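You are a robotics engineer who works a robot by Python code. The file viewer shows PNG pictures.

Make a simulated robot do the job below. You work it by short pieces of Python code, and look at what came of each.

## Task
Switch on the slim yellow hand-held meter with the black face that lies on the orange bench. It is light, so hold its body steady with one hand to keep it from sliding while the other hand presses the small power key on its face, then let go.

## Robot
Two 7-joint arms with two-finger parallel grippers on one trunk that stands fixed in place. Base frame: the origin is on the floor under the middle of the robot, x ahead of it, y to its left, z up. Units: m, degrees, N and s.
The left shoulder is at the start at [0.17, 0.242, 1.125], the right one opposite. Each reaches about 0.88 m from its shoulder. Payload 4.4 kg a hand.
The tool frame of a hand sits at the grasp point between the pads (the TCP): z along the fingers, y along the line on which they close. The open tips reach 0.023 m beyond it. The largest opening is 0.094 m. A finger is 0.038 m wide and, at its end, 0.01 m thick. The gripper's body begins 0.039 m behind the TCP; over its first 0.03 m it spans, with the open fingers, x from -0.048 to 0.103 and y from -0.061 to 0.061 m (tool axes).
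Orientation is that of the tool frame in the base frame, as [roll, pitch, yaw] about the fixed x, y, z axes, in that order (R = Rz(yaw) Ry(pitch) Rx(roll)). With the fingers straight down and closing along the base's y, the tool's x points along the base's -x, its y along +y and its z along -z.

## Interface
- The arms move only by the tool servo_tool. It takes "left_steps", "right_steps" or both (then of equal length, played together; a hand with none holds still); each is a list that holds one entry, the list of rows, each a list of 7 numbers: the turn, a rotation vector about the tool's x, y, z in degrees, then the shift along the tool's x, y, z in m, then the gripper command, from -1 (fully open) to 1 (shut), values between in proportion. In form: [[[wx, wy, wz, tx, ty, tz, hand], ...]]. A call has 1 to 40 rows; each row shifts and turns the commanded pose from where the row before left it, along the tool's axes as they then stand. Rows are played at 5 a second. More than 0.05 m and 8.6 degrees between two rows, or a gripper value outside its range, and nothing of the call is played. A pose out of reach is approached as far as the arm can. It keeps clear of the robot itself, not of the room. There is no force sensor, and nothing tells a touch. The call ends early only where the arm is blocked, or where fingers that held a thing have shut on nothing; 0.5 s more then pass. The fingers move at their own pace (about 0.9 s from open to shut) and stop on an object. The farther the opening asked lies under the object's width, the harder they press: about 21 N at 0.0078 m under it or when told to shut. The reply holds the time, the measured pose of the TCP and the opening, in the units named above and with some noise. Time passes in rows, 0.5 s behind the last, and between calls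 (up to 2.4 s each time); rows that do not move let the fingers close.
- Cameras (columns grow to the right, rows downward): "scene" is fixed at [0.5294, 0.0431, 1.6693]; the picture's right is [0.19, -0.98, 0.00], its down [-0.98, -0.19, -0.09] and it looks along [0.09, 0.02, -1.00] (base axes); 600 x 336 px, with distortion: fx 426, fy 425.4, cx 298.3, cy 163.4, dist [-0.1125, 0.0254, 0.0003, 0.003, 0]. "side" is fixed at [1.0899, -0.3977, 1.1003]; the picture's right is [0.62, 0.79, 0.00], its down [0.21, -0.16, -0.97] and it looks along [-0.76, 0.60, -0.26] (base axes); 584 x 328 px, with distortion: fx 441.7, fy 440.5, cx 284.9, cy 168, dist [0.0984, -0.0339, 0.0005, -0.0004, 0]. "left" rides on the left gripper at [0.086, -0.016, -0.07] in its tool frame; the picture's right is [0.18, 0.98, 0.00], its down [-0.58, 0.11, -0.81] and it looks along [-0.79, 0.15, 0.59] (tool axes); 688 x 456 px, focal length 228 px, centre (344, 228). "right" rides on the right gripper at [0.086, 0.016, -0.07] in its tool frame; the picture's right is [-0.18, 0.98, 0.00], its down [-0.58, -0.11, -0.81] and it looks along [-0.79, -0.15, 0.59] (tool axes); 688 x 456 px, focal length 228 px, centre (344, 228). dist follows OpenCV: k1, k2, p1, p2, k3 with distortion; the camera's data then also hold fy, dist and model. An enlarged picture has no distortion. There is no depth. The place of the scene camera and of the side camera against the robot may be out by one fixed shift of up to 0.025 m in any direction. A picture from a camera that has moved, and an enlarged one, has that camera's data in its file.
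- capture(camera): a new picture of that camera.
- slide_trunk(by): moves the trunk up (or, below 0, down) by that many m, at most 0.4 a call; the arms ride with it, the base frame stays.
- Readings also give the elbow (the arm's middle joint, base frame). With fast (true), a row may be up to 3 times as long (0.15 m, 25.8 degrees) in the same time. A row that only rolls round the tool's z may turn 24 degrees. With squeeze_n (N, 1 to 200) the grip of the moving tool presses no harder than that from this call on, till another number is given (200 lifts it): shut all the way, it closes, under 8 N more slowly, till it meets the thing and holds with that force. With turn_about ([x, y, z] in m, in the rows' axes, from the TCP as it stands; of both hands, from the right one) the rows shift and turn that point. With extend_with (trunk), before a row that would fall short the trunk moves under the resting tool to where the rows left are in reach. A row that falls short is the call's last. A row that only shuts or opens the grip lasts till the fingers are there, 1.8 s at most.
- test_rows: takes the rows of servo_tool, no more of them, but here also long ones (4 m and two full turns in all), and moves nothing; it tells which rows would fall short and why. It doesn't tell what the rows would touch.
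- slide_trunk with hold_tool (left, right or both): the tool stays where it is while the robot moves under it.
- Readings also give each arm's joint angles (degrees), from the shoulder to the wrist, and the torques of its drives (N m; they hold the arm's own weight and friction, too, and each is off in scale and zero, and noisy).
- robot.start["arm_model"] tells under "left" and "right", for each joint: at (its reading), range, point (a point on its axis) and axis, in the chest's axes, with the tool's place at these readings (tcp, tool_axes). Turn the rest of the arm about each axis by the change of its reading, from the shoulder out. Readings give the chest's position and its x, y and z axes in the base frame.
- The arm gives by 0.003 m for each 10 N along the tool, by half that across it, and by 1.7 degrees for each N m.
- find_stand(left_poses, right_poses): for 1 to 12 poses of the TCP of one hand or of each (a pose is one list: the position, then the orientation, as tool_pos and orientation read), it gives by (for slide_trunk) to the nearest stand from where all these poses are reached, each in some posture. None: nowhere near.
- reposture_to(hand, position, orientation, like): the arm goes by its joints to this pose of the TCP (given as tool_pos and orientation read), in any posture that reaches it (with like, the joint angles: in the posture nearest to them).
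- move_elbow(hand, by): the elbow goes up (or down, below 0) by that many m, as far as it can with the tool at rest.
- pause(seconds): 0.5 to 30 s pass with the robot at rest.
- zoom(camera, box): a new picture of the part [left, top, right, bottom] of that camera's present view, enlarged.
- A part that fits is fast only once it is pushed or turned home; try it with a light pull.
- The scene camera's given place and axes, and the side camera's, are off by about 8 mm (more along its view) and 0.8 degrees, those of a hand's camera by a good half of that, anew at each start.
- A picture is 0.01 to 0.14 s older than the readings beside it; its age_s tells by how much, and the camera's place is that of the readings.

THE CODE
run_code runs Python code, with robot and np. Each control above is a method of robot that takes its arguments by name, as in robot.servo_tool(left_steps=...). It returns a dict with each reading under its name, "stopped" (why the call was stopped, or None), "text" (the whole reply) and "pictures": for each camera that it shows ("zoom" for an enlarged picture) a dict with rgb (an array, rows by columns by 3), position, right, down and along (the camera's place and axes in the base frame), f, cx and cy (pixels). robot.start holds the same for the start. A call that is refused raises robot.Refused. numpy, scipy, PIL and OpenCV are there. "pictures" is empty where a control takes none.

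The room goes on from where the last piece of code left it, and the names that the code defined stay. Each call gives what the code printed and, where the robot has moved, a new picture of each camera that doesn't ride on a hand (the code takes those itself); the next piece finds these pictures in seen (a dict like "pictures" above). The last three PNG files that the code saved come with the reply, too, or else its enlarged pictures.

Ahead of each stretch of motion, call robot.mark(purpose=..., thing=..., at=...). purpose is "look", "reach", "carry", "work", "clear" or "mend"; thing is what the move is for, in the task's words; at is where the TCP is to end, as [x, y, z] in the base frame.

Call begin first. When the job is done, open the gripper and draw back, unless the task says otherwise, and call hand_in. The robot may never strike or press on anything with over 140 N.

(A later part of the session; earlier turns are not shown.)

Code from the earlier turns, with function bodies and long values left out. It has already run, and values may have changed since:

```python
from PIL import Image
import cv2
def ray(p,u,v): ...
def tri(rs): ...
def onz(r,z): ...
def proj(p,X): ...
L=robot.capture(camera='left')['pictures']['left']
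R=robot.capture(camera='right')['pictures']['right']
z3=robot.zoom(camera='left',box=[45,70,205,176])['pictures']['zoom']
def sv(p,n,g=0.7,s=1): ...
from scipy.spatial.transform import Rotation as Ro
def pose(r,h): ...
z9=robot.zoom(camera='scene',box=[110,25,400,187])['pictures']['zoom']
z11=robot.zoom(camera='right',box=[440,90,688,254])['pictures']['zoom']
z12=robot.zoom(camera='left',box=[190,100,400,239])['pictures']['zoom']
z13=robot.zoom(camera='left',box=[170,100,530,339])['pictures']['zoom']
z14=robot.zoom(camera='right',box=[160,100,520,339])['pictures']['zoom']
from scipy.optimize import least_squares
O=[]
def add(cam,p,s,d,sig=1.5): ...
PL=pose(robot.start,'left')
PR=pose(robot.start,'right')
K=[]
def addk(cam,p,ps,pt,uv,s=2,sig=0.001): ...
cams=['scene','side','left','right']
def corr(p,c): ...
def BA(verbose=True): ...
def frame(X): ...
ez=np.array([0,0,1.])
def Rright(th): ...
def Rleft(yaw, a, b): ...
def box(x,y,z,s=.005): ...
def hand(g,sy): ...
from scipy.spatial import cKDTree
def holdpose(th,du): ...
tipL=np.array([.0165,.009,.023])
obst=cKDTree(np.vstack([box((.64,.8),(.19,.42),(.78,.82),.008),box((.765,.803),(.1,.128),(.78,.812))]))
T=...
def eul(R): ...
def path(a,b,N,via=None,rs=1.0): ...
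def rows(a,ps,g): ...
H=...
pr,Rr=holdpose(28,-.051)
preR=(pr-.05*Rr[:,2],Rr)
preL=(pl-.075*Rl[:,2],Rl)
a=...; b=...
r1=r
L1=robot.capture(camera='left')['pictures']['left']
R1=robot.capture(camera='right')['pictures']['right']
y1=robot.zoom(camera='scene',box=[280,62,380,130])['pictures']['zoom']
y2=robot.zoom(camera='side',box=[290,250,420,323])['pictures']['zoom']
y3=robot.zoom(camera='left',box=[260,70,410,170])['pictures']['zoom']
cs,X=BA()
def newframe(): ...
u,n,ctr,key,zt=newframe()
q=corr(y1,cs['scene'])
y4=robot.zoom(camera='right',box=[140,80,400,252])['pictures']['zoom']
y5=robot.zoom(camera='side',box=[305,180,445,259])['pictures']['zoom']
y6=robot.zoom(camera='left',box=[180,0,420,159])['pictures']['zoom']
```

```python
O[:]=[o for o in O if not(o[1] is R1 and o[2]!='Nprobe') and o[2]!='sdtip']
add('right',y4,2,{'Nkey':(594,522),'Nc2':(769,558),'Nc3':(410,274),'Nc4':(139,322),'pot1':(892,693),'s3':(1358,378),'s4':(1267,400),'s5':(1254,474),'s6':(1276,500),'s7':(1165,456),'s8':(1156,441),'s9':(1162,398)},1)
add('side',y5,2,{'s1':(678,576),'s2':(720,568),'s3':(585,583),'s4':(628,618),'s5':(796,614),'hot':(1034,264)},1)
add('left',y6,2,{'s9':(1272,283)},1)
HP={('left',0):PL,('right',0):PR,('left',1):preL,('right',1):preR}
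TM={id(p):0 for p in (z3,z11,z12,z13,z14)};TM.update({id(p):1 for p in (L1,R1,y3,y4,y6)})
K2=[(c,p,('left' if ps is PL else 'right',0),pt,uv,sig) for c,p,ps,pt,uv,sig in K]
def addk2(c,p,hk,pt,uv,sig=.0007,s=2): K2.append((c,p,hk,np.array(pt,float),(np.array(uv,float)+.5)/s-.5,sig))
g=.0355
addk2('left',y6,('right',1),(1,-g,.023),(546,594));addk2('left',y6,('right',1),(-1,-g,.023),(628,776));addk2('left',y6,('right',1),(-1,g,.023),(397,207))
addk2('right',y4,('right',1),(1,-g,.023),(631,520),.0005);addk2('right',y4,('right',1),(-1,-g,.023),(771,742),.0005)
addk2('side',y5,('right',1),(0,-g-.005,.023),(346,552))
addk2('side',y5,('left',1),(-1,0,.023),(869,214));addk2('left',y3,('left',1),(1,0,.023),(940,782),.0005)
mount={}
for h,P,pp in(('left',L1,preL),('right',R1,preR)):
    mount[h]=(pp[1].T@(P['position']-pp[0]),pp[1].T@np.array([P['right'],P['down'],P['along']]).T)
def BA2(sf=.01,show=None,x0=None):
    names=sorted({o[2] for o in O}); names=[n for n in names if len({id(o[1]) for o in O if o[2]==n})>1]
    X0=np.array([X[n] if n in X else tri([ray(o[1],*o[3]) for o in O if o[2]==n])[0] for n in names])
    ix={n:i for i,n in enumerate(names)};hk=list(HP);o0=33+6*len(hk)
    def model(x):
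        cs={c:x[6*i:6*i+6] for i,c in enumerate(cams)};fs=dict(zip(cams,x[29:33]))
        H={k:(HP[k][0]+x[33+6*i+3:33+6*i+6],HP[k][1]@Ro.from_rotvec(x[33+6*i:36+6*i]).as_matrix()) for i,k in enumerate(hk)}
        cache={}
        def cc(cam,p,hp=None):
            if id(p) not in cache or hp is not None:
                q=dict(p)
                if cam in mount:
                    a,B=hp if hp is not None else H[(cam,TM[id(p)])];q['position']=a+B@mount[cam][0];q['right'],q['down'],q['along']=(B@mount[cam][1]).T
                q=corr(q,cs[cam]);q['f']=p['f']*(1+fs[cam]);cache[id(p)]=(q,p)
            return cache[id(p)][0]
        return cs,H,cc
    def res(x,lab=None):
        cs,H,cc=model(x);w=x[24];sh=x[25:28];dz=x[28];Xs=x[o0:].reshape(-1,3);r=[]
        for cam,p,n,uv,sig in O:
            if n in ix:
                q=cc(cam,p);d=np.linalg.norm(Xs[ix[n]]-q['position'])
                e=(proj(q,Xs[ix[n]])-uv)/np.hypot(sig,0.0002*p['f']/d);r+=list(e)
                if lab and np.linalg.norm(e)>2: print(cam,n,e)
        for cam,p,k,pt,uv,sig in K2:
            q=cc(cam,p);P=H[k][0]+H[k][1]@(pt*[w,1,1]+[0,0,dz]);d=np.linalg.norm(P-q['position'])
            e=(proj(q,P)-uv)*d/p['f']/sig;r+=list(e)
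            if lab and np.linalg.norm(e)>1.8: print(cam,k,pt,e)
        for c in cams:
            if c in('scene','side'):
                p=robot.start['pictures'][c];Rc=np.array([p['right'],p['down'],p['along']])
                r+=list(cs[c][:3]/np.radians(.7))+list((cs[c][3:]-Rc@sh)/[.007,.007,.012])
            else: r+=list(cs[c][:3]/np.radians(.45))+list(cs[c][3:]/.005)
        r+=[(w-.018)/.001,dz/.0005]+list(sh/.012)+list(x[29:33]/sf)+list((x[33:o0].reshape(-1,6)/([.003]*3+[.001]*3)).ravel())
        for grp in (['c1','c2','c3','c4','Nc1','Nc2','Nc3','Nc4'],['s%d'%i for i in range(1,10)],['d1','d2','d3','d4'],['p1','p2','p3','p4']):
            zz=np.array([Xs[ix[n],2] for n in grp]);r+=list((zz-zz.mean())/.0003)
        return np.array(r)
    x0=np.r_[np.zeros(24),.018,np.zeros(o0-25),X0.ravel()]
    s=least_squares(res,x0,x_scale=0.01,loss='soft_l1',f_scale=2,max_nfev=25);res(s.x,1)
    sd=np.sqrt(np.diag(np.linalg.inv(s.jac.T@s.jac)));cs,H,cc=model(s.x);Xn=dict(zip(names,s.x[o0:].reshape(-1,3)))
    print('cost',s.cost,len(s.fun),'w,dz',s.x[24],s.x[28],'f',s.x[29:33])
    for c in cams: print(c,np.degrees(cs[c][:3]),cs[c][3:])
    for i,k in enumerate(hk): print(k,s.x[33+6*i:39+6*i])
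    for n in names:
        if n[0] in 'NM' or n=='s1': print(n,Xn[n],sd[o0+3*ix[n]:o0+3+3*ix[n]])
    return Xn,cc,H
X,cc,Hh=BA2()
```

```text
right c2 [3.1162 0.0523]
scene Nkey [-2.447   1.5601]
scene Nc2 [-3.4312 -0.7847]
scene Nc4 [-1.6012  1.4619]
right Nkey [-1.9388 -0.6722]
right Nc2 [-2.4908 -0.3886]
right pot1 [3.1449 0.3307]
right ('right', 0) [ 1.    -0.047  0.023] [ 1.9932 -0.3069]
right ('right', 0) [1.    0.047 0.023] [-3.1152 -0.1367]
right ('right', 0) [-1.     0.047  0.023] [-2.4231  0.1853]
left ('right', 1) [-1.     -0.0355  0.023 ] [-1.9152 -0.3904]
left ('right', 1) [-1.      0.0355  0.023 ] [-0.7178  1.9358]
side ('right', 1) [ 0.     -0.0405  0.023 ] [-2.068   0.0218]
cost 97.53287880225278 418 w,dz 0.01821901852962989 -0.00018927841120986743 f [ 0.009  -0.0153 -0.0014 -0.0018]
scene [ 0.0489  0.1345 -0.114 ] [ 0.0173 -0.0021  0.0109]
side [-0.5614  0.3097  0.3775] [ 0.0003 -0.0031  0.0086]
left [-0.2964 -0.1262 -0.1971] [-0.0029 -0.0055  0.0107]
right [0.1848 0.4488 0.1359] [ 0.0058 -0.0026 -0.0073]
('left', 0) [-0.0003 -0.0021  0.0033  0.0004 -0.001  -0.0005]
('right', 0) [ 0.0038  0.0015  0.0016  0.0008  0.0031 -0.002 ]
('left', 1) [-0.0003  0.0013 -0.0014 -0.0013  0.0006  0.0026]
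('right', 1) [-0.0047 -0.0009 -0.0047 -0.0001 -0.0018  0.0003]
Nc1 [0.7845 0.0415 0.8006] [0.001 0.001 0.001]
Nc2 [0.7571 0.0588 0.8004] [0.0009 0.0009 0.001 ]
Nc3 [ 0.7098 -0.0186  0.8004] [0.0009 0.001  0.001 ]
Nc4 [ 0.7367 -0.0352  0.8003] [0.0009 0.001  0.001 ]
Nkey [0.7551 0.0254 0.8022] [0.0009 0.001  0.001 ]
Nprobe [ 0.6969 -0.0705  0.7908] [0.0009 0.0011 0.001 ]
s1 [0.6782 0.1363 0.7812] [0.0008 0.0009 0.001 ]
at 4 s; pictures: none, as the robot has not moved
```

```python
u,n,ctr,key,zt=newframe();print(u,ctr,key,zt)
a=r1['pictures']['scene']['rgb'].astype(float)[75:112,295:345];b=robot.capture(camera='scene')['pictures']['scene']['rgb'].astype(float)[75:112,295:345]
print('drift px',cv2.phaseCorrelate(a.sum(2),b.sum(2)))
q=cc('scene',z9);sa=onz(ray(q,550.5,163),zt+.01);sb=onz(ray(q,545,239),zt+.01);print(sa,sb,[onz(ray(q,*v),zt+.02) for v in((246,222),(274,78))])
sd=np.vstack([box((-.011,.011),(-.011,.011),(-.01,.011))+sa+(sb-sa)*t for t in np.linspace(0.1,.9,8)])
p1=X['pot1'];p2=X['pot2']
OB=np.vstack([box((.64,.80),(.195,.42),(.78,.819),.008),box((.74,.765),(.236,.262),(.81,.835)),p1+box((-.004,.004),(-.004,.004),(-.02,.001),.003),p1+box((-.026,.013),(-.013,.013),(-.03,-.018)),p2+box((-.014,.014),(-.014,.014),(-.03,.001)),sd]);obst=cKDTree(OB)
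sh=np.array([.17,.242,1.125])
for th in (22,25,28):
    pr,Rr=holdpose(th,-.051);HR=hand(.02,1)@Rr.T+pr;print(th,obst.query(HR)[0].min(),obst.query(hand(.035,1)@Rr.T+pr)[0].min(),robot.find_stand(right_poses=[list(pr)+eul(Rr)])['by'])
pr,Rr=holdpose(26,-.051);T=cKDTree(hand(.02,1)@Rr.T+pr);H=hand(0,-1)[::3];bd=H[:,2]<-.038
res=[]
for yaw in range(-60,61,10):
  for a in range(10,56,5):
    for b in range(-10,45,6):
        Rl=Rleft(yaw,a,b);pl=key-Rl@(tipL*[np.sign(b),1,1]);HL=H@Rl.T+pl
        lo=HL[bd][:,2].min()-zt
        if lo<.02: continue
        c=T.query(HL,distance_upper_bound=.03)[0].min()
        if c<.012: continue
        o=obst.query(HL,distance_upper_bound=.04)[0].min()
        if o>.013: res.append((np.linalg.norm(pl-.162*Rl[:,2]-sh),yaw,a,b,c,o,lo))
res.sort()
for v in res[:30]: print(np.array(v))
print('was',np.linalg.norm(preL[0]+(.075-.162)*preL[1][:,2]-sh))
```

```text
[0.5257 0.8507 0.    ] [0.747  0.0116 0.8004] [0.7551 0.0254 0.8022] 0.781252859118077
Traceback (most recent call last):
  File "code16", line 2, in <module>
    a=r1['pictures']['scene']['rgb'].astype(float)[75:112,295:345];b=robot.capture(camera='scene')['pictures']['scene']['rgb'].astype(float)[75:112,295:345]
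      ~~~~~~~~~~~~~~^^^^^^^^^
KeyError: 'scene'
at 4 s; pictures: none, as the robot has not moved
```

```python
q=cc('scene',z9);sa=onz(ray(q,550.5,163),zt+.01);sb=onz(ray(q,545,239),zt+.01);print(sa,sb,[onz(ray(q,*v),zt+.02) for v in((246,222),(274,78))])
sd=np.vstack([box((-.011,.011),(-.011,.011),(-.01,.011))+sa+(sb-sa)*t for t in np.linspace(0.1,.9,8)])
p1=X['pot1'];p2=X['pot2']
OB=np.vstack([box((.64,.80),(.195,.42),(.78,.819),.008),box((.74,.765),(.236,.262),(.81,.835)),p1+box((-.004,.004),(-.004,.004),(-.02,.001),.003),p1+box((-.026,.013),(-.013,.013),(-.03,-.018)),p2+box((-.014,.014),(-.014,.014),(-.03,.001)),sd]);obst=cKDTree(OB)
sh=np.array([.17,.242,1.125])
for th in (22,25,28):
    pr,Rr=holdpose(th,-.051);HR=hand(.02,1)@Rr.T+pr;print(th,obst.query(HR)[0].min(),obst.query(hand(.035,1)@Rr.T+pr)[0].min(),robot.find_stand(right_poses=[list(pr)+eul(Rr)])['by'])
pr,Rr=holdpose(26,-.051);T=cKDTree(hand(.02,1)@Rr.T+pr);H=hand(0,-1)[::3];bd=H[:,2]<-.038
res=[]
for yaw in range(-60,61,10):
  for a in range(10,56,5):
    for b in range(-10,45,6):
        Rl=Rleft(yaw,a,b);pl=key-Rl@(tipL*[np.sign(b),1,1]);HL=H@Rl.T+pl
        lo=HL[bd][:,2].min()-zt
        if lo<.02: continue
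        c=T.query(HL,distance_upper_bound=.03)[0].min()
        if c<.012: continue
        o=obst.query(HL,distance_upper_bound=.04)[0].min()
        if o>.013: res.append((np.linalg.norm(pl-.162*Rl[:,2]-sh),yaw,a,b,c,o,lo))
res.sort()
for v in res[:30]: print(np.array(v))
print('was',np.linalg.norm(preL[0]+(.075-.162)*preL[1][:,2]-sh))
```

```text
[ 0.7664 -0.0999  0.7913] [ 0.6868 -0.108   0.7913] [array([0.6449, 0.1964, 0.8013]), array([0.798 , 0.1985, 0.8013])]
22 0.03202997117610972 0.029102392379177174 0.0
25 0.02737179623084345 0.02737179623084345 0.0
28 0.02300751029619716 0.02300751029619716 0.0
[ 0.5579 10.     50.     32.      0.0172  0.0201  0.0212]
[ 0.5587 20.     50.     20.      0.0122  0.0222  0.0238]
[ 0.561  30.     50.      8.      0.0153  0.0227  0.0263]
[ 0.5669 10.     50.     26.      0.0156  0.0161  0.0225]
[ 0.5685 20.     50.     14.      0.0162  0.0179  0.0251]
[ 0.5691 30.     55.      2.      0.0231  0.0137  0.0209]
[ 0.5699  0.     45.     32.      0.0156  0.0225  0.0264]
[ 0.5707 30.     50.      2.      0.0167  0.0189  0.0275]
[ 0.5771  0.     50.     32.      0.0218  0.0169  0.0212]
[ 0.5791 20.     50.      8.      0.0206  0.0141  0.0263]
[ 0.5795 20.     45.      8.      0.0164  0.0182  0.0328]
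[ 0.5804  0.     45.     26.      0.0146  0.0202  0.0284]
[  0.5805 -20.      35.      38.       0.0137   0.0224   0.0213]
[  0.5813 -10.      40.      32.       0.0136   0.0223   0.0302]
[ 0.5813 20.     40.      8.      0.0125  0.0233  0.0391]
[ 0.5854 10.     45.     14.      0.0152  0.0145  0.0314]
[ 0.5868  0.     50.     26.      0.0215  0.0142  0.0225]
[  0.5895 -10.      45.      32.       0.02     0.0157   0.0264]
[ 0.5915 20.     45.      2.      0.0214  0.0138  0.034 ]
[ 0.5921  0.     45.     20.      0.0159  0.018   0.0299]
[  0.593  -10.      40.      26.       0.0139   0.0229   0.0342]
[ 0.5941 20.     40.      2.      0.0156  0.0182  0.0404]
[ 0.5977 10.     40.      8.      0.0148  0.0167  0.0391]
[  0.5999 -30.      35.      38.       0.0156   0.0177   0.0213]
[  0.6003 -10.      45.      26.       0.0205   0.0165   0.0284]
[  0.6007 -20.      40.      32.       0.0182   0.0183   0.0302]
[ 0.6013  0.     40.     14.      0.0137  0.0213  0.0376]
[  0.6038 -20.      35.      26.       0.0132   0.0241   0.0398]
[ 0.6046  0.     45.     14.      0.0194  0.0155  0.0314]
[  0.6058 -10.      40.      20.       0.0135   0.0217   0.036 ]
was 0.5822498926279787
at 4 s; pictures: scene, side
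```

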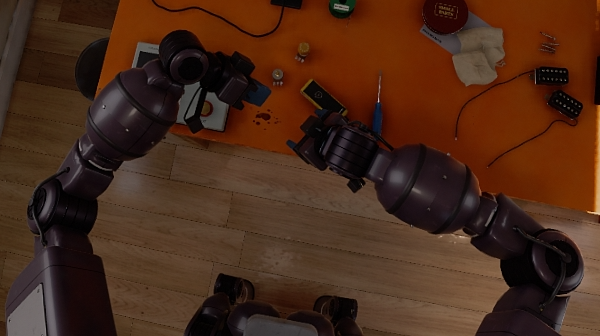

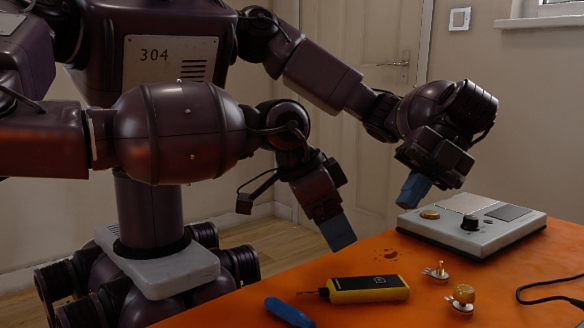

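```python
pr,Rr=holdpose(28,-.051);T=cKDTree(hand(.02,1)@Rr.T+pr);H=hand(0,-1);bd=H[:,2]<-.038
preR2=(pr-.035*Rr[:,2],Rr)
for la in [(-20,38,28),(-15,39,28),(-15,40,31),(-10,41,30),(-5,43,30)]:
    Rl=Rleft(*la);pl=key-Rl@tipL;HL=H@Rl.T+pl;d=T.query(HL)[0]
    preL2=(pl-.03*Rl[:,2]+ez*.025,Rl)
    sl=rows(preL,path(preL,preL2,8)+[preL2]*4+path(preL2,(pl-ez*.007,Rl),6),1);sr=rows(preR,path(preR,preR2,8)+path(preR2,(pr,Rr),4)+[(pr,Rr)]*6,[-.5]*12+[.15]*6)
    print(la,d.min(),d[bd].min(),obst.query(HL)[0].min(),HL[bd][:,2].min()-zt,robot.test_rows(left_steps=sl,right_steps=sr)['text'],robot.find_stand(left_poses=[list(pl)+eul(Rl)])['by'])
```

```text
(-20, 38, 28) 0.016945845495891905 0.016945845495891905 0.020584236365145368 0.03574764975608269 every row is in reach -0.1
(-15, 39, 28) 0.015867705374764205 0.015867705374764205 0.021780831870971365 0.034634296556731226 every row is in reach -0.1
(-15, 40, 31) 0.017485891267221308 0.017485891267221308 0.020091928949101764 0.03214488437839991 every row is in reach -0.1
(-10, 41, 30) 0.015945511454013635 0.015945511454013635 0.021370835027040968 0.03175590074482959 every row is in reach 0.0
(-5, 43, 30) 0.016033816795495565 0.016033816795495565 0.021227736090692315 0.029535882978909966 every row is in reach 0.0
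at 4 s; pictures: scene, side
```

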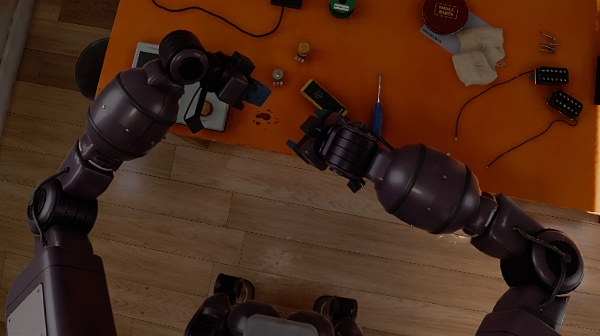

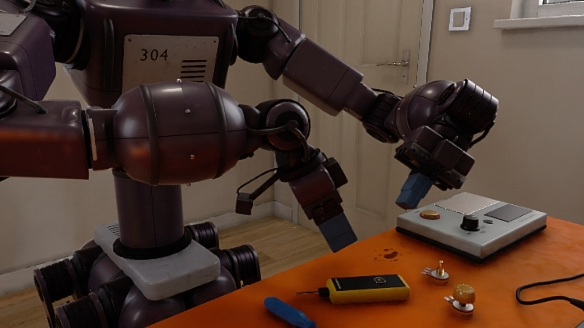

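```python
Rl=Rleft(-15,39,28);pl=key-Rl@tipL
preL2=(pl-.055*Rl[:,2]+ez*.008,Rl)
N=7
pR=path(preR,preR2,N,via=preR2[0]-.02*Rr[:,2]);pL=path(preL,preL2,N)
for a,b in zip(pR+[(pr,Rr)],pL+[preL2]):
    A=hand(.036,1)@a[1].T+a[0];B=hand(0,-1)@b[1].T+b[0]
    c=(cKDTree(A).query(B)[0].min(),obst.query(B)[0].min(),obst.query(A)[0].min());print(np.array(c),A[:,2].min());assert min(c)>.018
robot.mark(purpose='reach',thing='body of the yellow meter, at its new place',at=[float(v) for v in pr])
r=robot.servo_tool(left_steps=rows(preL,pL,1),right_steps=rows(preR,pR,-.5));print(r['text'],preR2[0],preL2[0])
R2=robot.zoom(camera='right',box=[200,60,460,232])['pictures']['zoom'];L2=robot.zoom(camera='left',box=[220,40,460,199])['pictures']['zoom'];S2=robot.zoom(camera='side',box=[280,220,450,316])['pictures']['zoom']
from PIL import ImageDraw
def over(p,cam,hp,fn,pts,g=.6):
    q=cc(cam,p,hp);im=Image.fromarray((255*(p['rgb']/255.)**g).astype(np.uint8));im=im.resize((im.width*2,im.height*2),Image.LANCZOS);d=ImageDraw.Draw(im)
    for P in pts:
        x,y=proj(q,P)*2+.5;d.ellipse([x-3,y-3,x+3,y+3],outline=(0,255,0))
    im.save(fn)
MP=[X[k] for k in X if k[0]=='N']
over(R2,'right',preR2,'a.png',MP);over(L2,'left',preL2,'b.png',MP+[preL2[0]+Rl@tipL]);over(S2,'side',None,'c.png',MP+[preL2[0]+Rl@tipL,preR2[0]+Rr@[.018,-.0355,.023]])
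```

```text
[0.0798 0.0515 0.081 ] 0.8276781645345769
[0.0794 0.0531 0.0684] 0.8285991811363334
[0.077  0.0526 0.0525] 0.828278648762543
[0.0718 0.0559 0.0406] 0.8258519042769609
[0.0647 0.0619 0.0341] 0.8217178645813267
[0.0586 0.0646 0.0317] 0.8175390266153643
[0.0562 0.0627 0.0314] 0.8156560248681394
[0.0456 0.0627 0.023 ] 0.7847528591180769
time_s: 5.6
left_tool_pos: [0.7516, 0.0721, 0.8784]
left_orientation: [-141.0, 27.9, 165.1]
left_finger_gap: 0.0001
left_joint angles: [65.0, 37.2, -29.4, 86.7, 77.4, -66.7, 13.6]
left_joint torques: [19.82, 5.43, 6.45, 3.93, 0.3, 0.69, 0.14]
left_elbow: [0.4516, 0.385, 0.9168]
right_tool_pos: [0.7213, -0.034, 0.8433]
right_orientation: [179.9, 28.0, -121.9]
right_finger_gap: 0.071
right_joint angles: [83.4, 45.5, -64.7, 92.9, 69.1, -58.8, 6.4]
right_joint torques: [30.62, 5.1, 8.05, 1.73, -0.34, 0.53, -0.09]
right_elbow: [0.5016, -0.3934, 1.018]
left joints allow a turn about the tool's z of: [180.0, -180.0]
right joints allow a turn about the tool's z of: [210.0, -180.0]
trunk travel left (down, up): [-0.14, 0.248]
chest position: [0.1323, 0.0017, 1.1334]
chest axes: [[0.9189, -0.0001, -0.3945], [0.0001, 1.0, -0.0001], [0.3945, 0.0, 0.9189]] [ 0.72   -0.0322  0.8449] [0.75   0.0703 0.8764]
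at 6 s; pictures: scene, side, a.png, b.png, c.png
```

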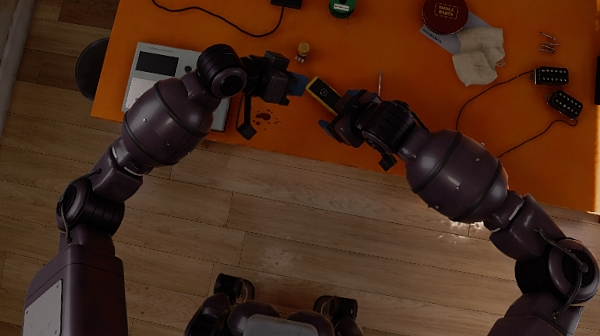

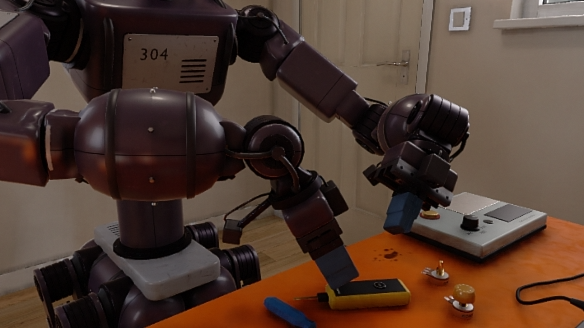

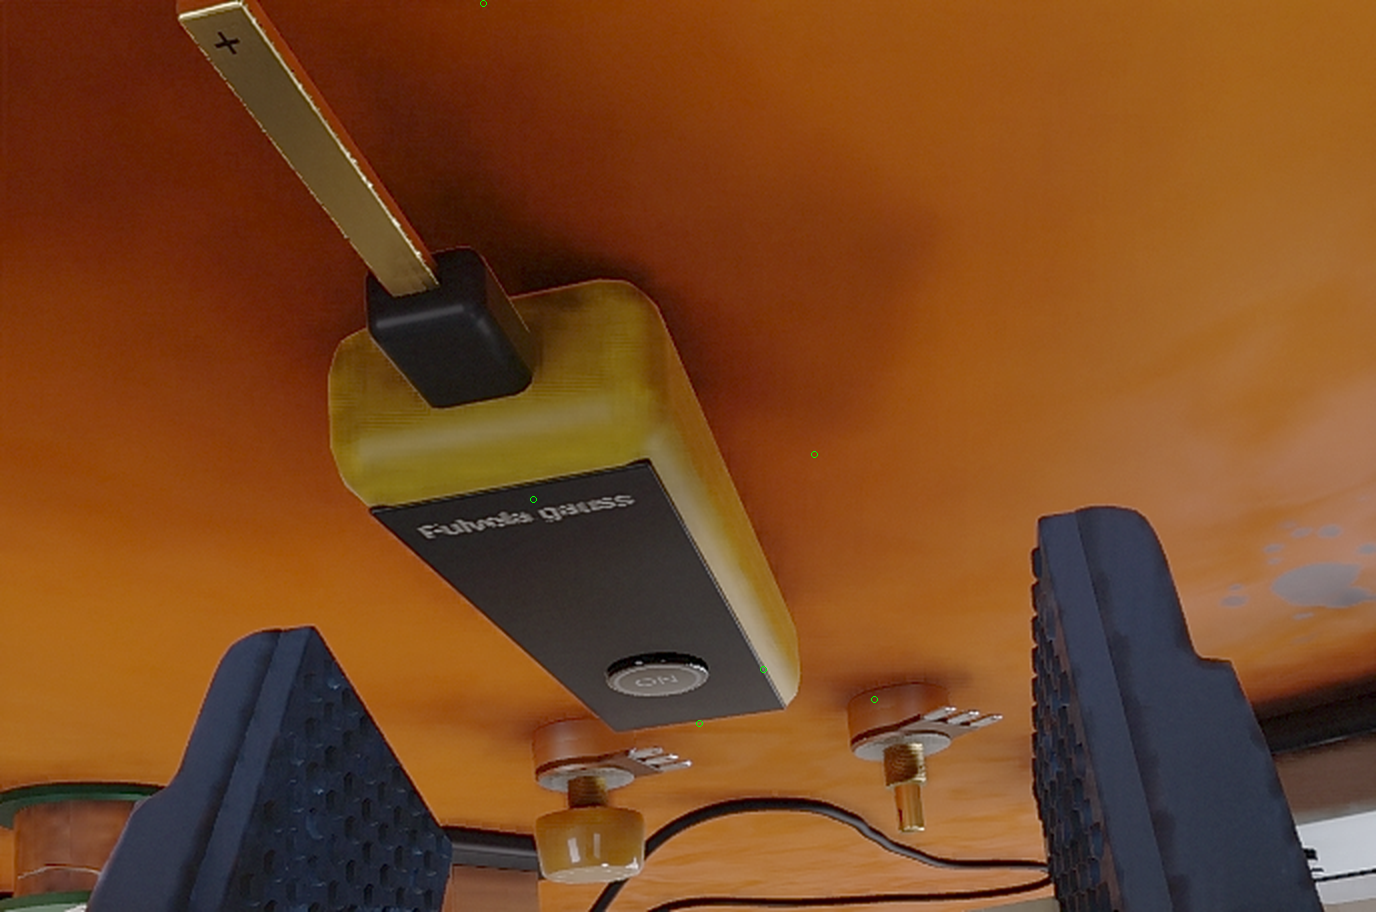

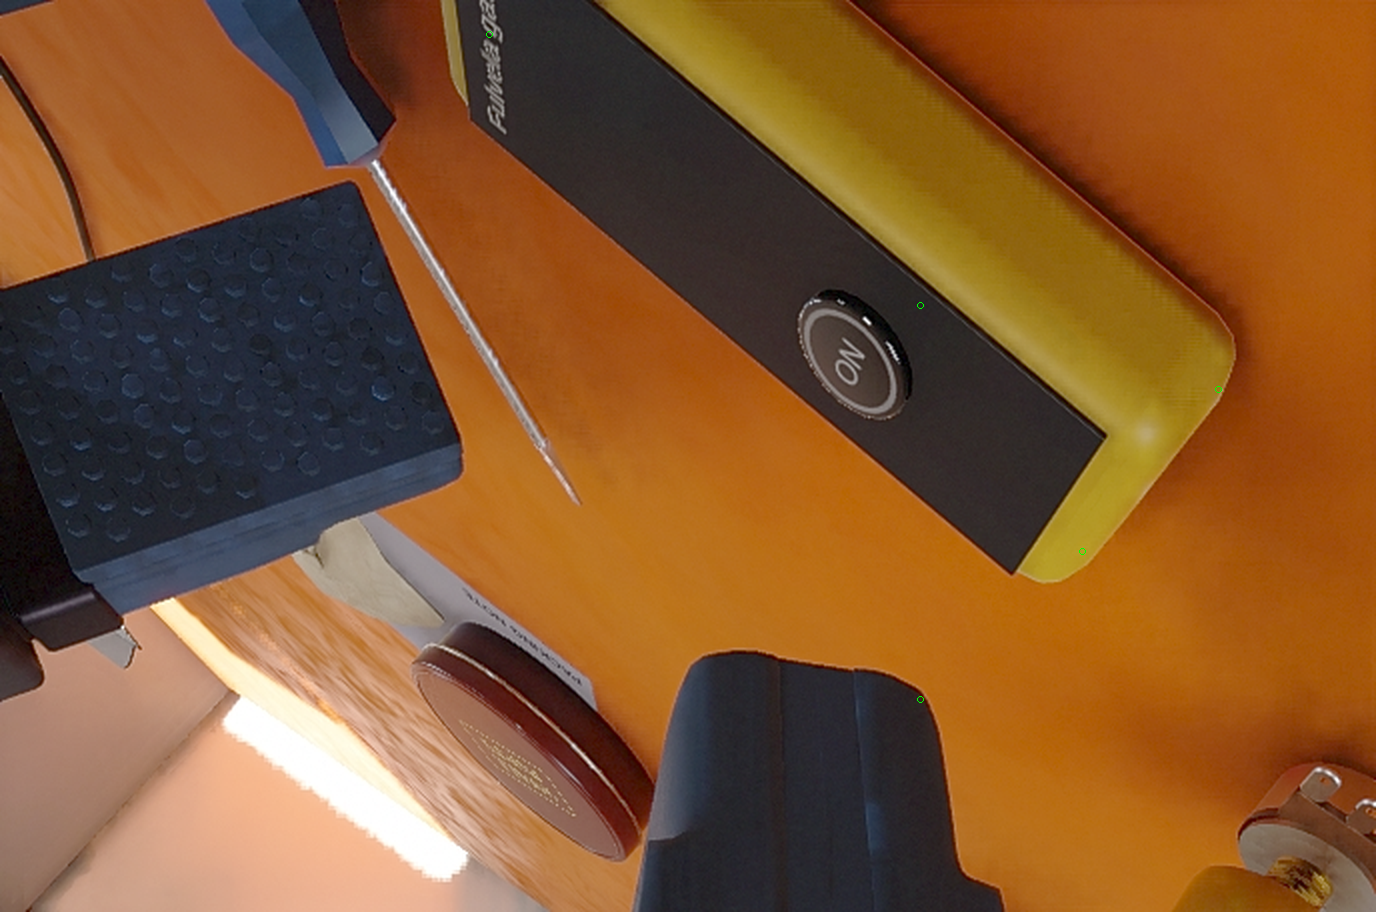

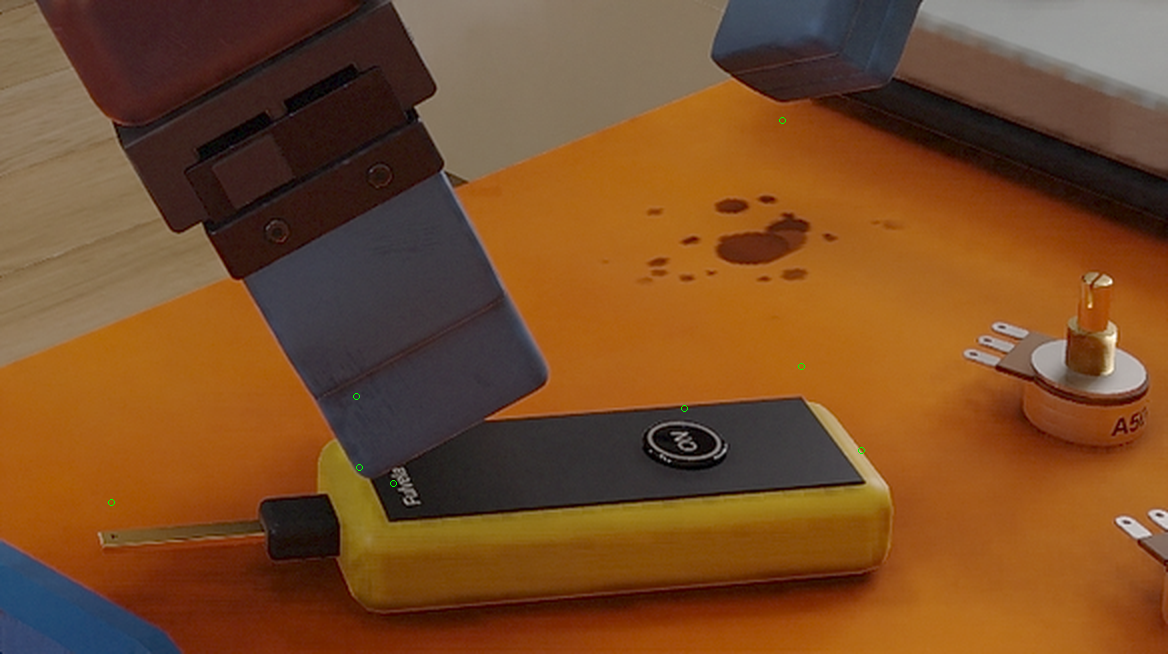

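```python
r2=r
r=robot.pause(seconds=0.5);r2b=r
print(r['left_tool_pos'],r['right_tool_pos'],r['time_s'])
S3=robot.zoom(camera='side',box=[280,220,450,316])['pictures']['zoom']
print('drift px',cv2.phaseCorrelate(S2['rgb'].astype(float).sum(2)[190:320,280:470],S3['rgb'].astype(float).sum(2)[190:320,280:470]))
T3=robot.zoom(camera='scene',box=[270,62,370,118])['pictures']['zoom']
L3=robot.zoom(camera='left',box=[190,0,520,219])['pictures']['zoom']
sv(T3,'a.png',.6,2);sv(L3,'b.png',.6,2);sv(S3,'c.png',.6,2)
```

```text
[0.7513, 0.0718, 0.8782] [0.7211, -0.0339, 0.8435] 6.1
drift px ((0.017872575949894554, 0.5204501747817147), 0.9769322921481719)
at 6 s; pictures: scene, side, a.png, b.png, c.png
```

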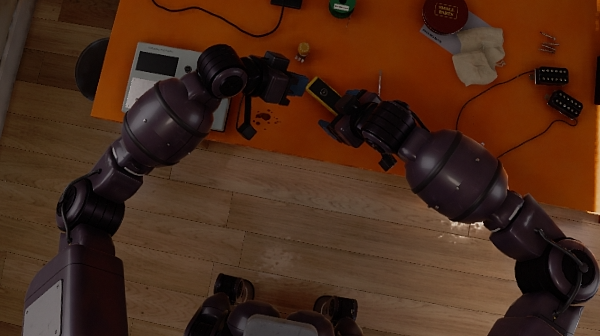

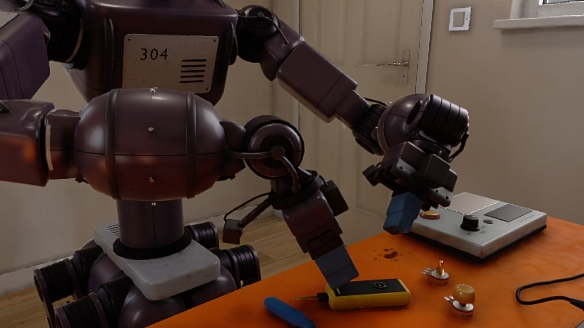

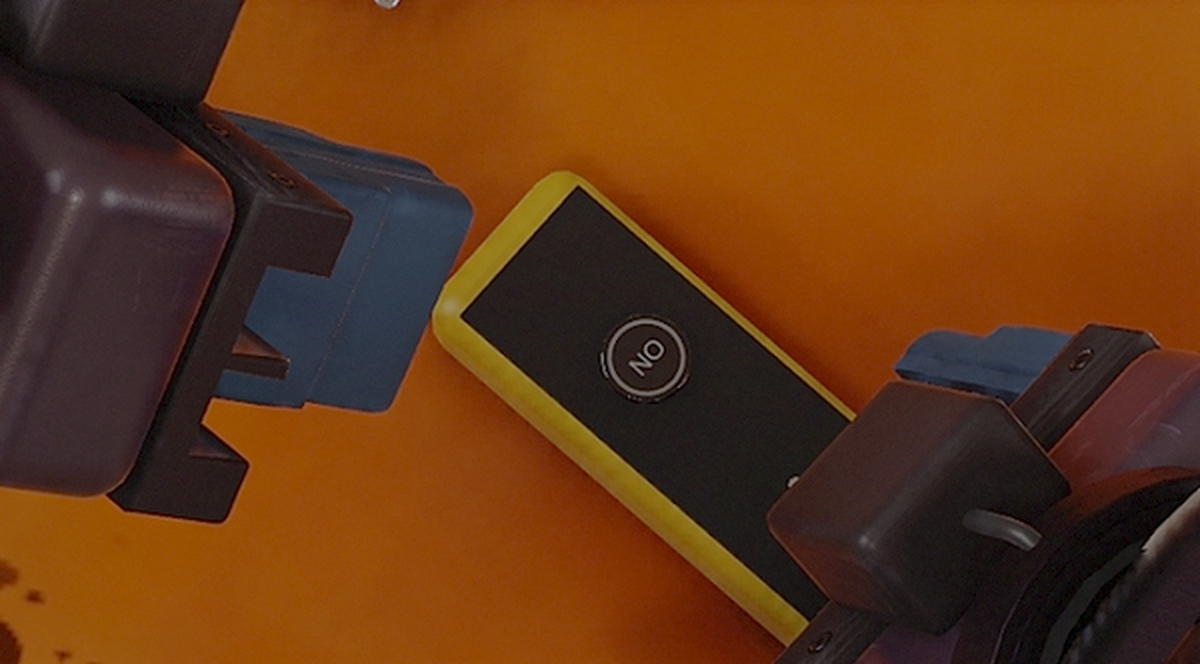

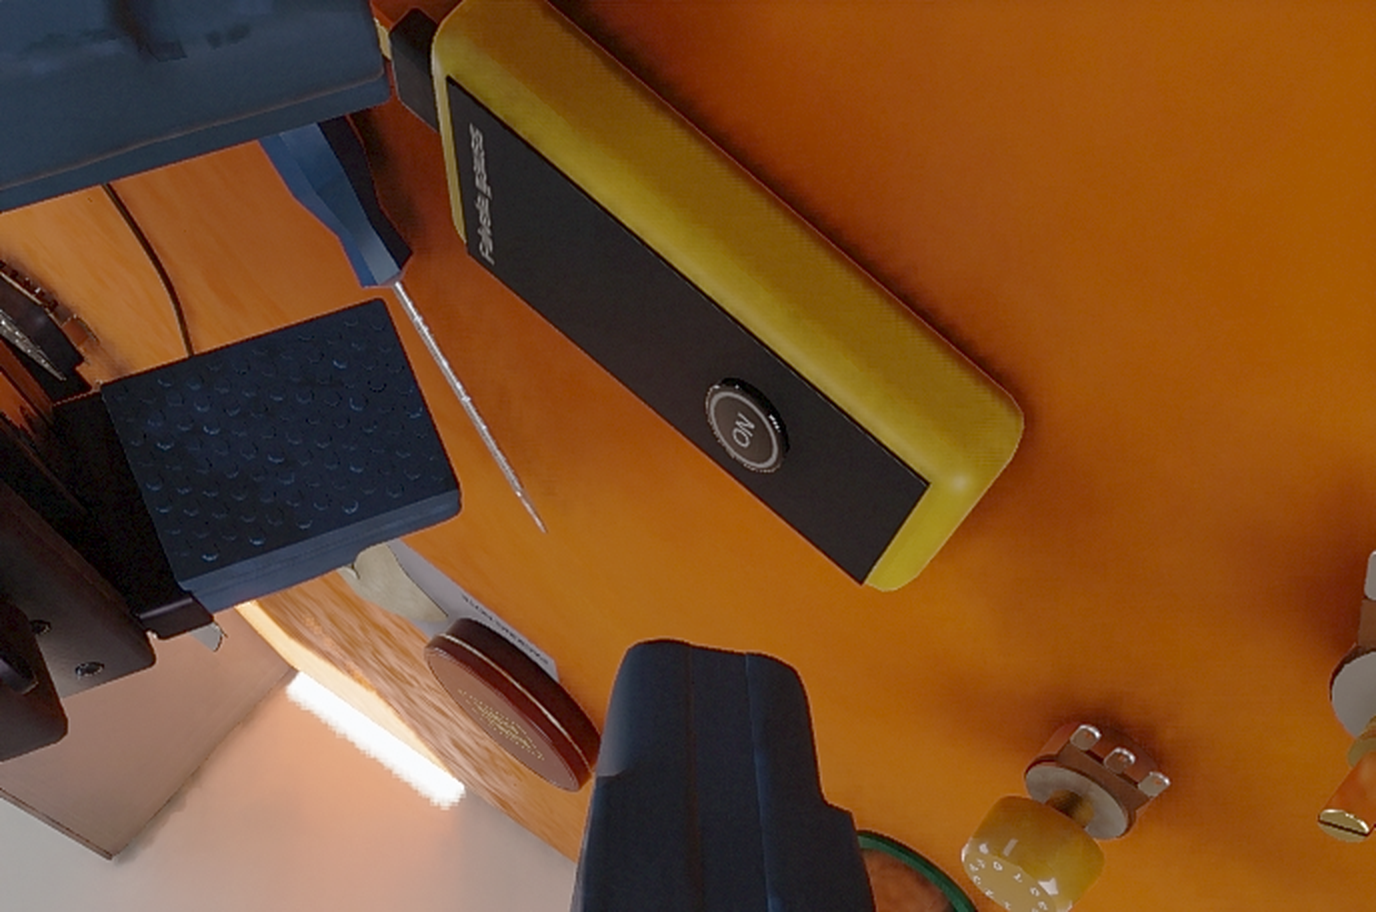

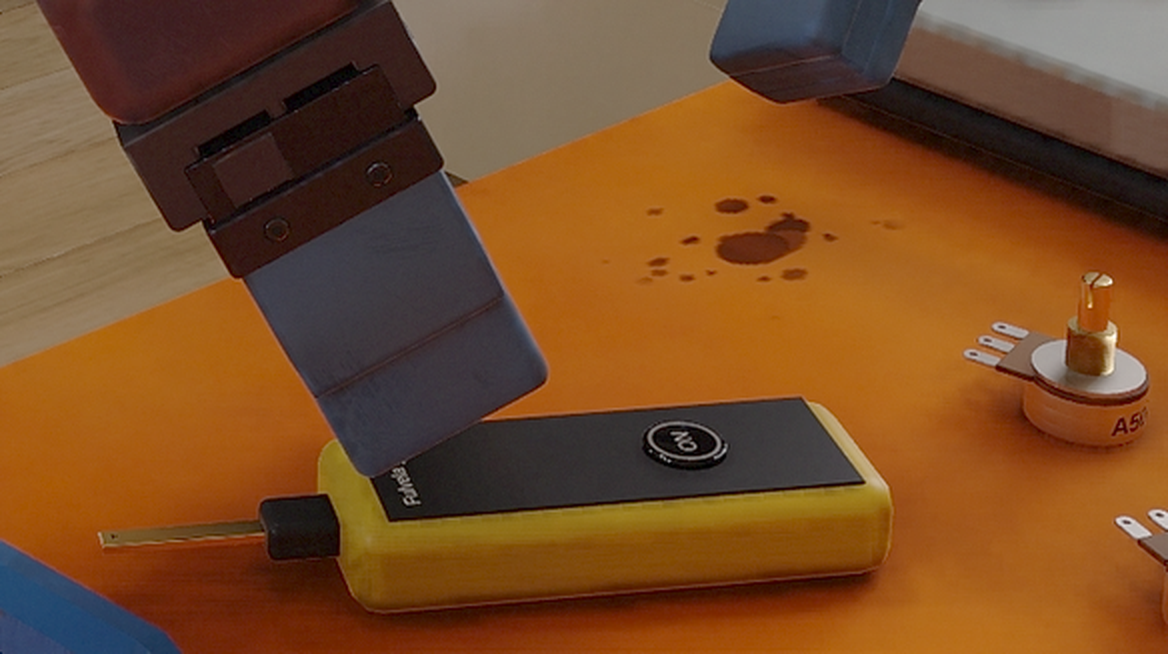

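```python
O[:]=[o for o in O if o[2][0]!='N' and not(o[1] is z11 and o[2]=='c2')]
for k in [k for k in X if k[0]=='N']: del X[k]
add('scene',T3,2,{'Nkey':(647,357),'Nc1':(578,185),'Nc2':(460,317)},1)
add('side',S3,2,{'Nkey':(684,442),'Nc1':(865,482),'Nc2':(802,397),'Nc4':(389,519),'Nprobe':(101,540),'pot1':(1096,277)},1)
add('left',L3,2,{'Nkey':(743,430),'Nc1':(863,585),'Nc2':(928,488),'Nc3':(446,77),'Nc4':(467,252),'pot1':(1343,825)},1)
add('right',R2,2,{'Nkey':(657,680),'Nc1':(614,732),'Nc2':(785,709),'Nc3':(649,462),'Nc4':(369,511),'Nprobe':(212,11),'pot1':(912,829),'s7':(1233,602),'s9':(1273,549)},1)
TM[id(L3)]=2;TM[id(R2)]=2
HP[('left',1)]=pose(r1,'left');HP[('right',1)]=pose(r1,'right');HP[('left',2)]=pose(r2b,'left');HP[('right',2)]=pose(r2b,'right')
g=.0355
addk2('left',L3,('right',2),(1,-g,.023),(382,297));addk2('left',L3,('right',2),(-1,-g,.023),(460,487));addk2('left',L3,('right',2),(-1,g,.023),(390,102))
addk2('right',R2,('right',2),(1,-g,.023),(313,625),.0005);addk2('right',R2,('right',2),(-1,-g,.023),(452,842),.0005);addk2('right',R2,('right',2),(1,g,.023),(1038,516),.0005)
addk2('side',S3,('right',2),(0,-g-.005,.023),(455,430));addk2('side',S3,('left',2),(-1,0,.023),(858,68))
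for h,P,rr in(('left',L,robot.start),('left',L1,r1),('left',L3,r2b),('right',R,robot.start),('right',R1,r1),('right',R2,r2)):
    pp=pose(rr,h);print(h,pp[1].T@(P['position']-pp[0]))
X,cc,Hh=BA2()
u,n,ctr,key,zt=newframe();print(u,ctr,key,zt)
```

```text
left [ 0.0833 -0.0149 -0.0719]
left [ 0.0849 -0.0167 -0.0712]
left [ 0.0846 -0.0161 -0.0691]
right [ 0.0861  0.0158 -0.0687]
right [ 0.0868  0.0184 -0.071 ]
right [ 0.0842  0.0185 -0.0695]
side ('left', 2) [-1.     0.     0.023] [-2.023  -0.7024]
cost 44.81763996165341 452 w,dz 0.018219343820852135 -0.00014307300313272869 f [ 0.0042 -0.0028 -0.0024 -0.0005]
scene [-0.0782  0.5571 -0.3384] [ 0.0139 -0.0053  0.0058]
side [-0.3844  0.329   0.3225] [-0.0005 -0.0007 -0.0059]
left [-0.3595 -0.2844 -0.3004] [-0.0025 -0.0058  0.011 ]
right [0.0074 0.6671 0.0004] [ 0.005  -0.0036 -0.0055]
('left', 0) [-0.0004 -0.0025  0.001   0.0008 -0.0007  0.0004]
('right', 0) [ 0.0016  0.0007  0.0018  0.0009  0.0006 -0.001 ]
('left', 1) [-0.0005  0.0005  0.0003  0.      0.0002  0.0004]
('right', 1) [-0.0004 -0.0011 -0.0014 -0.0012 -0.0007  0.0001]
('left', 2) [ 0.0008  0.0006  0.0001 -0.0005 -0.0003 -0.0007]
('right', 2) [-0.002   0.0006 -0.003  -0.0001  0.001   0.0007]
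Nc1 [0.7959 0.03   0.8006] [0.0007 0.0007 0.0007]
Nc2 [0.7689 0.046  0.8007] [0.0006 0.0006 0.0007]
Nc3 [ 0.7227 -0.0327  0.8005] [0.0006 0.0007 0.0007]
Nc4 [ 0.7494 -0.0485  0.8006] [0.0007 0.0007 0.0007]
Nkey [0.7673 0.0123 0.8025] [0.0006 0.0006 0.0007]
Nprobe [ 0.7103 -0.084   0.7917] [0.0007 0.0007 0.0008]
s1 [0.6803 0.135  0.7812] [0.0007 0.0006 0.0007]
[0.5079 0.8614 0.    ] [ 0.7592 -0.0013  0.8006] [0.7673 0.0123 0.8025] 0.7811748762839539
at 6 s; pictures: none, as the robot has not moved
```

```python
curR=Hh[('right',2)];curL=Hh[('left',2)]
pr,Rr=holdpose(28,-.050);T=cKDTree(hand(.02,1)@Rr.T+pr)
Rl=Rleft(-15,39,28);pl=key-Rl@tipL;HL=H@Rl.T+pl
print(T.query(HL)[0].min(),obst.query(HL)[0].min(),obst.query(hand(.036,1)@Rr.T+pr)[0].min())
pR=path(curR,(pr,Rr),6,via=pr-.032*Rr[:,2])
t=robot.test_rows(right_steps=rows(curR,pR+[(pr,Rr)]*7,[-.5]*6+[.15]*7),left_steps=rows(curL,[curL]*7+path(curL,(pl-.008*ez,Rl),6),1))['text'];print(t)
assert 'every row' in t and obst.query(hand(.036,1)@Rr.T+pr)[0].min()>.012
robot.mark(purpose='reach',thing='body of the yellow meter, to hold it steady',at=[float(v) for v in pr])
r=robot.servo_tool(right_steps=rows(curR,pR+[(pr,Rr)],[-.5]*6+[1]),squeeze_n=15);print(r['text'],pr);r3=r
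curR=(pr,Rr)
R4=robot.zoom(camera='right',box=[200,120,460,292])['pictures']['zoom'];L4=robot.zoom(camera='left',box=[190,0,520,219])['pictures']['zoom'];S4=robot.zoom(camera='side',box=[280,220,450,316])['pictures']['zoom']
MP=[X[k] for k in X if k[0]=='N']
over(R4,'right',curR,'a.png',MP);over(L4,'left',curL,'b.png',MP+[curL[0]+curL[1]@tipL]);over(S4,'side',None,'c.png',MP+[curL[0]+curL[1]@tipL,pr+Rr@[.018,-.025,.023]])
```

```text
0.0156885444720385 0.024717687434679583 0.018294709913139105
every row is in reach
time_s: 9.2
left_tool_pos: [0.7513, 0.0719, 0.8782]
left_orientation: [-141.0, 27.9, 165.1]
left_finger_gap: 0.0001
left_joint angles: [65.0, 37.1, -29.4, 86.7, 77.4, -66.7, 13.6]
left_joint torques: [19.46, 5.76, 7.2, 3.58, 0.41, 0.58, 0.05]
left_elbow: [0.4516, 0.385, 0.9168]
right_tool_pos: [0.7419, -0.0309, 0.8158]
right_orientation: [179.9, 27.9, -120.9]
right_finger_gap: 0.0376
right_joint angles: [82.6, 42.3, -65.2, 85.5, 70.2, -56.4, 0.4]
right_joint torques: [31.08, 4.92, 7.66, 1.8, -0.22, 0.58, -0.09]
right_elbow: [0.5036, -0.3763, 1.003]
right joints allow a turn about the tool's z of: [210.0, -170.0]
trunk travel left (down, up): [-0.14, 0.248]
chest position: [0.1322, 0.0017, 1.1334]
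chest axes: [[0.9189, 0.0, -0.3944], [0.0, 1.0, 0.0], [0.3944, 0.0, 0.9189]] [ 0.7419 -0.0307  0.8139]
at 9 s; pictures: scene, side, a.png, b.png, c.png
```

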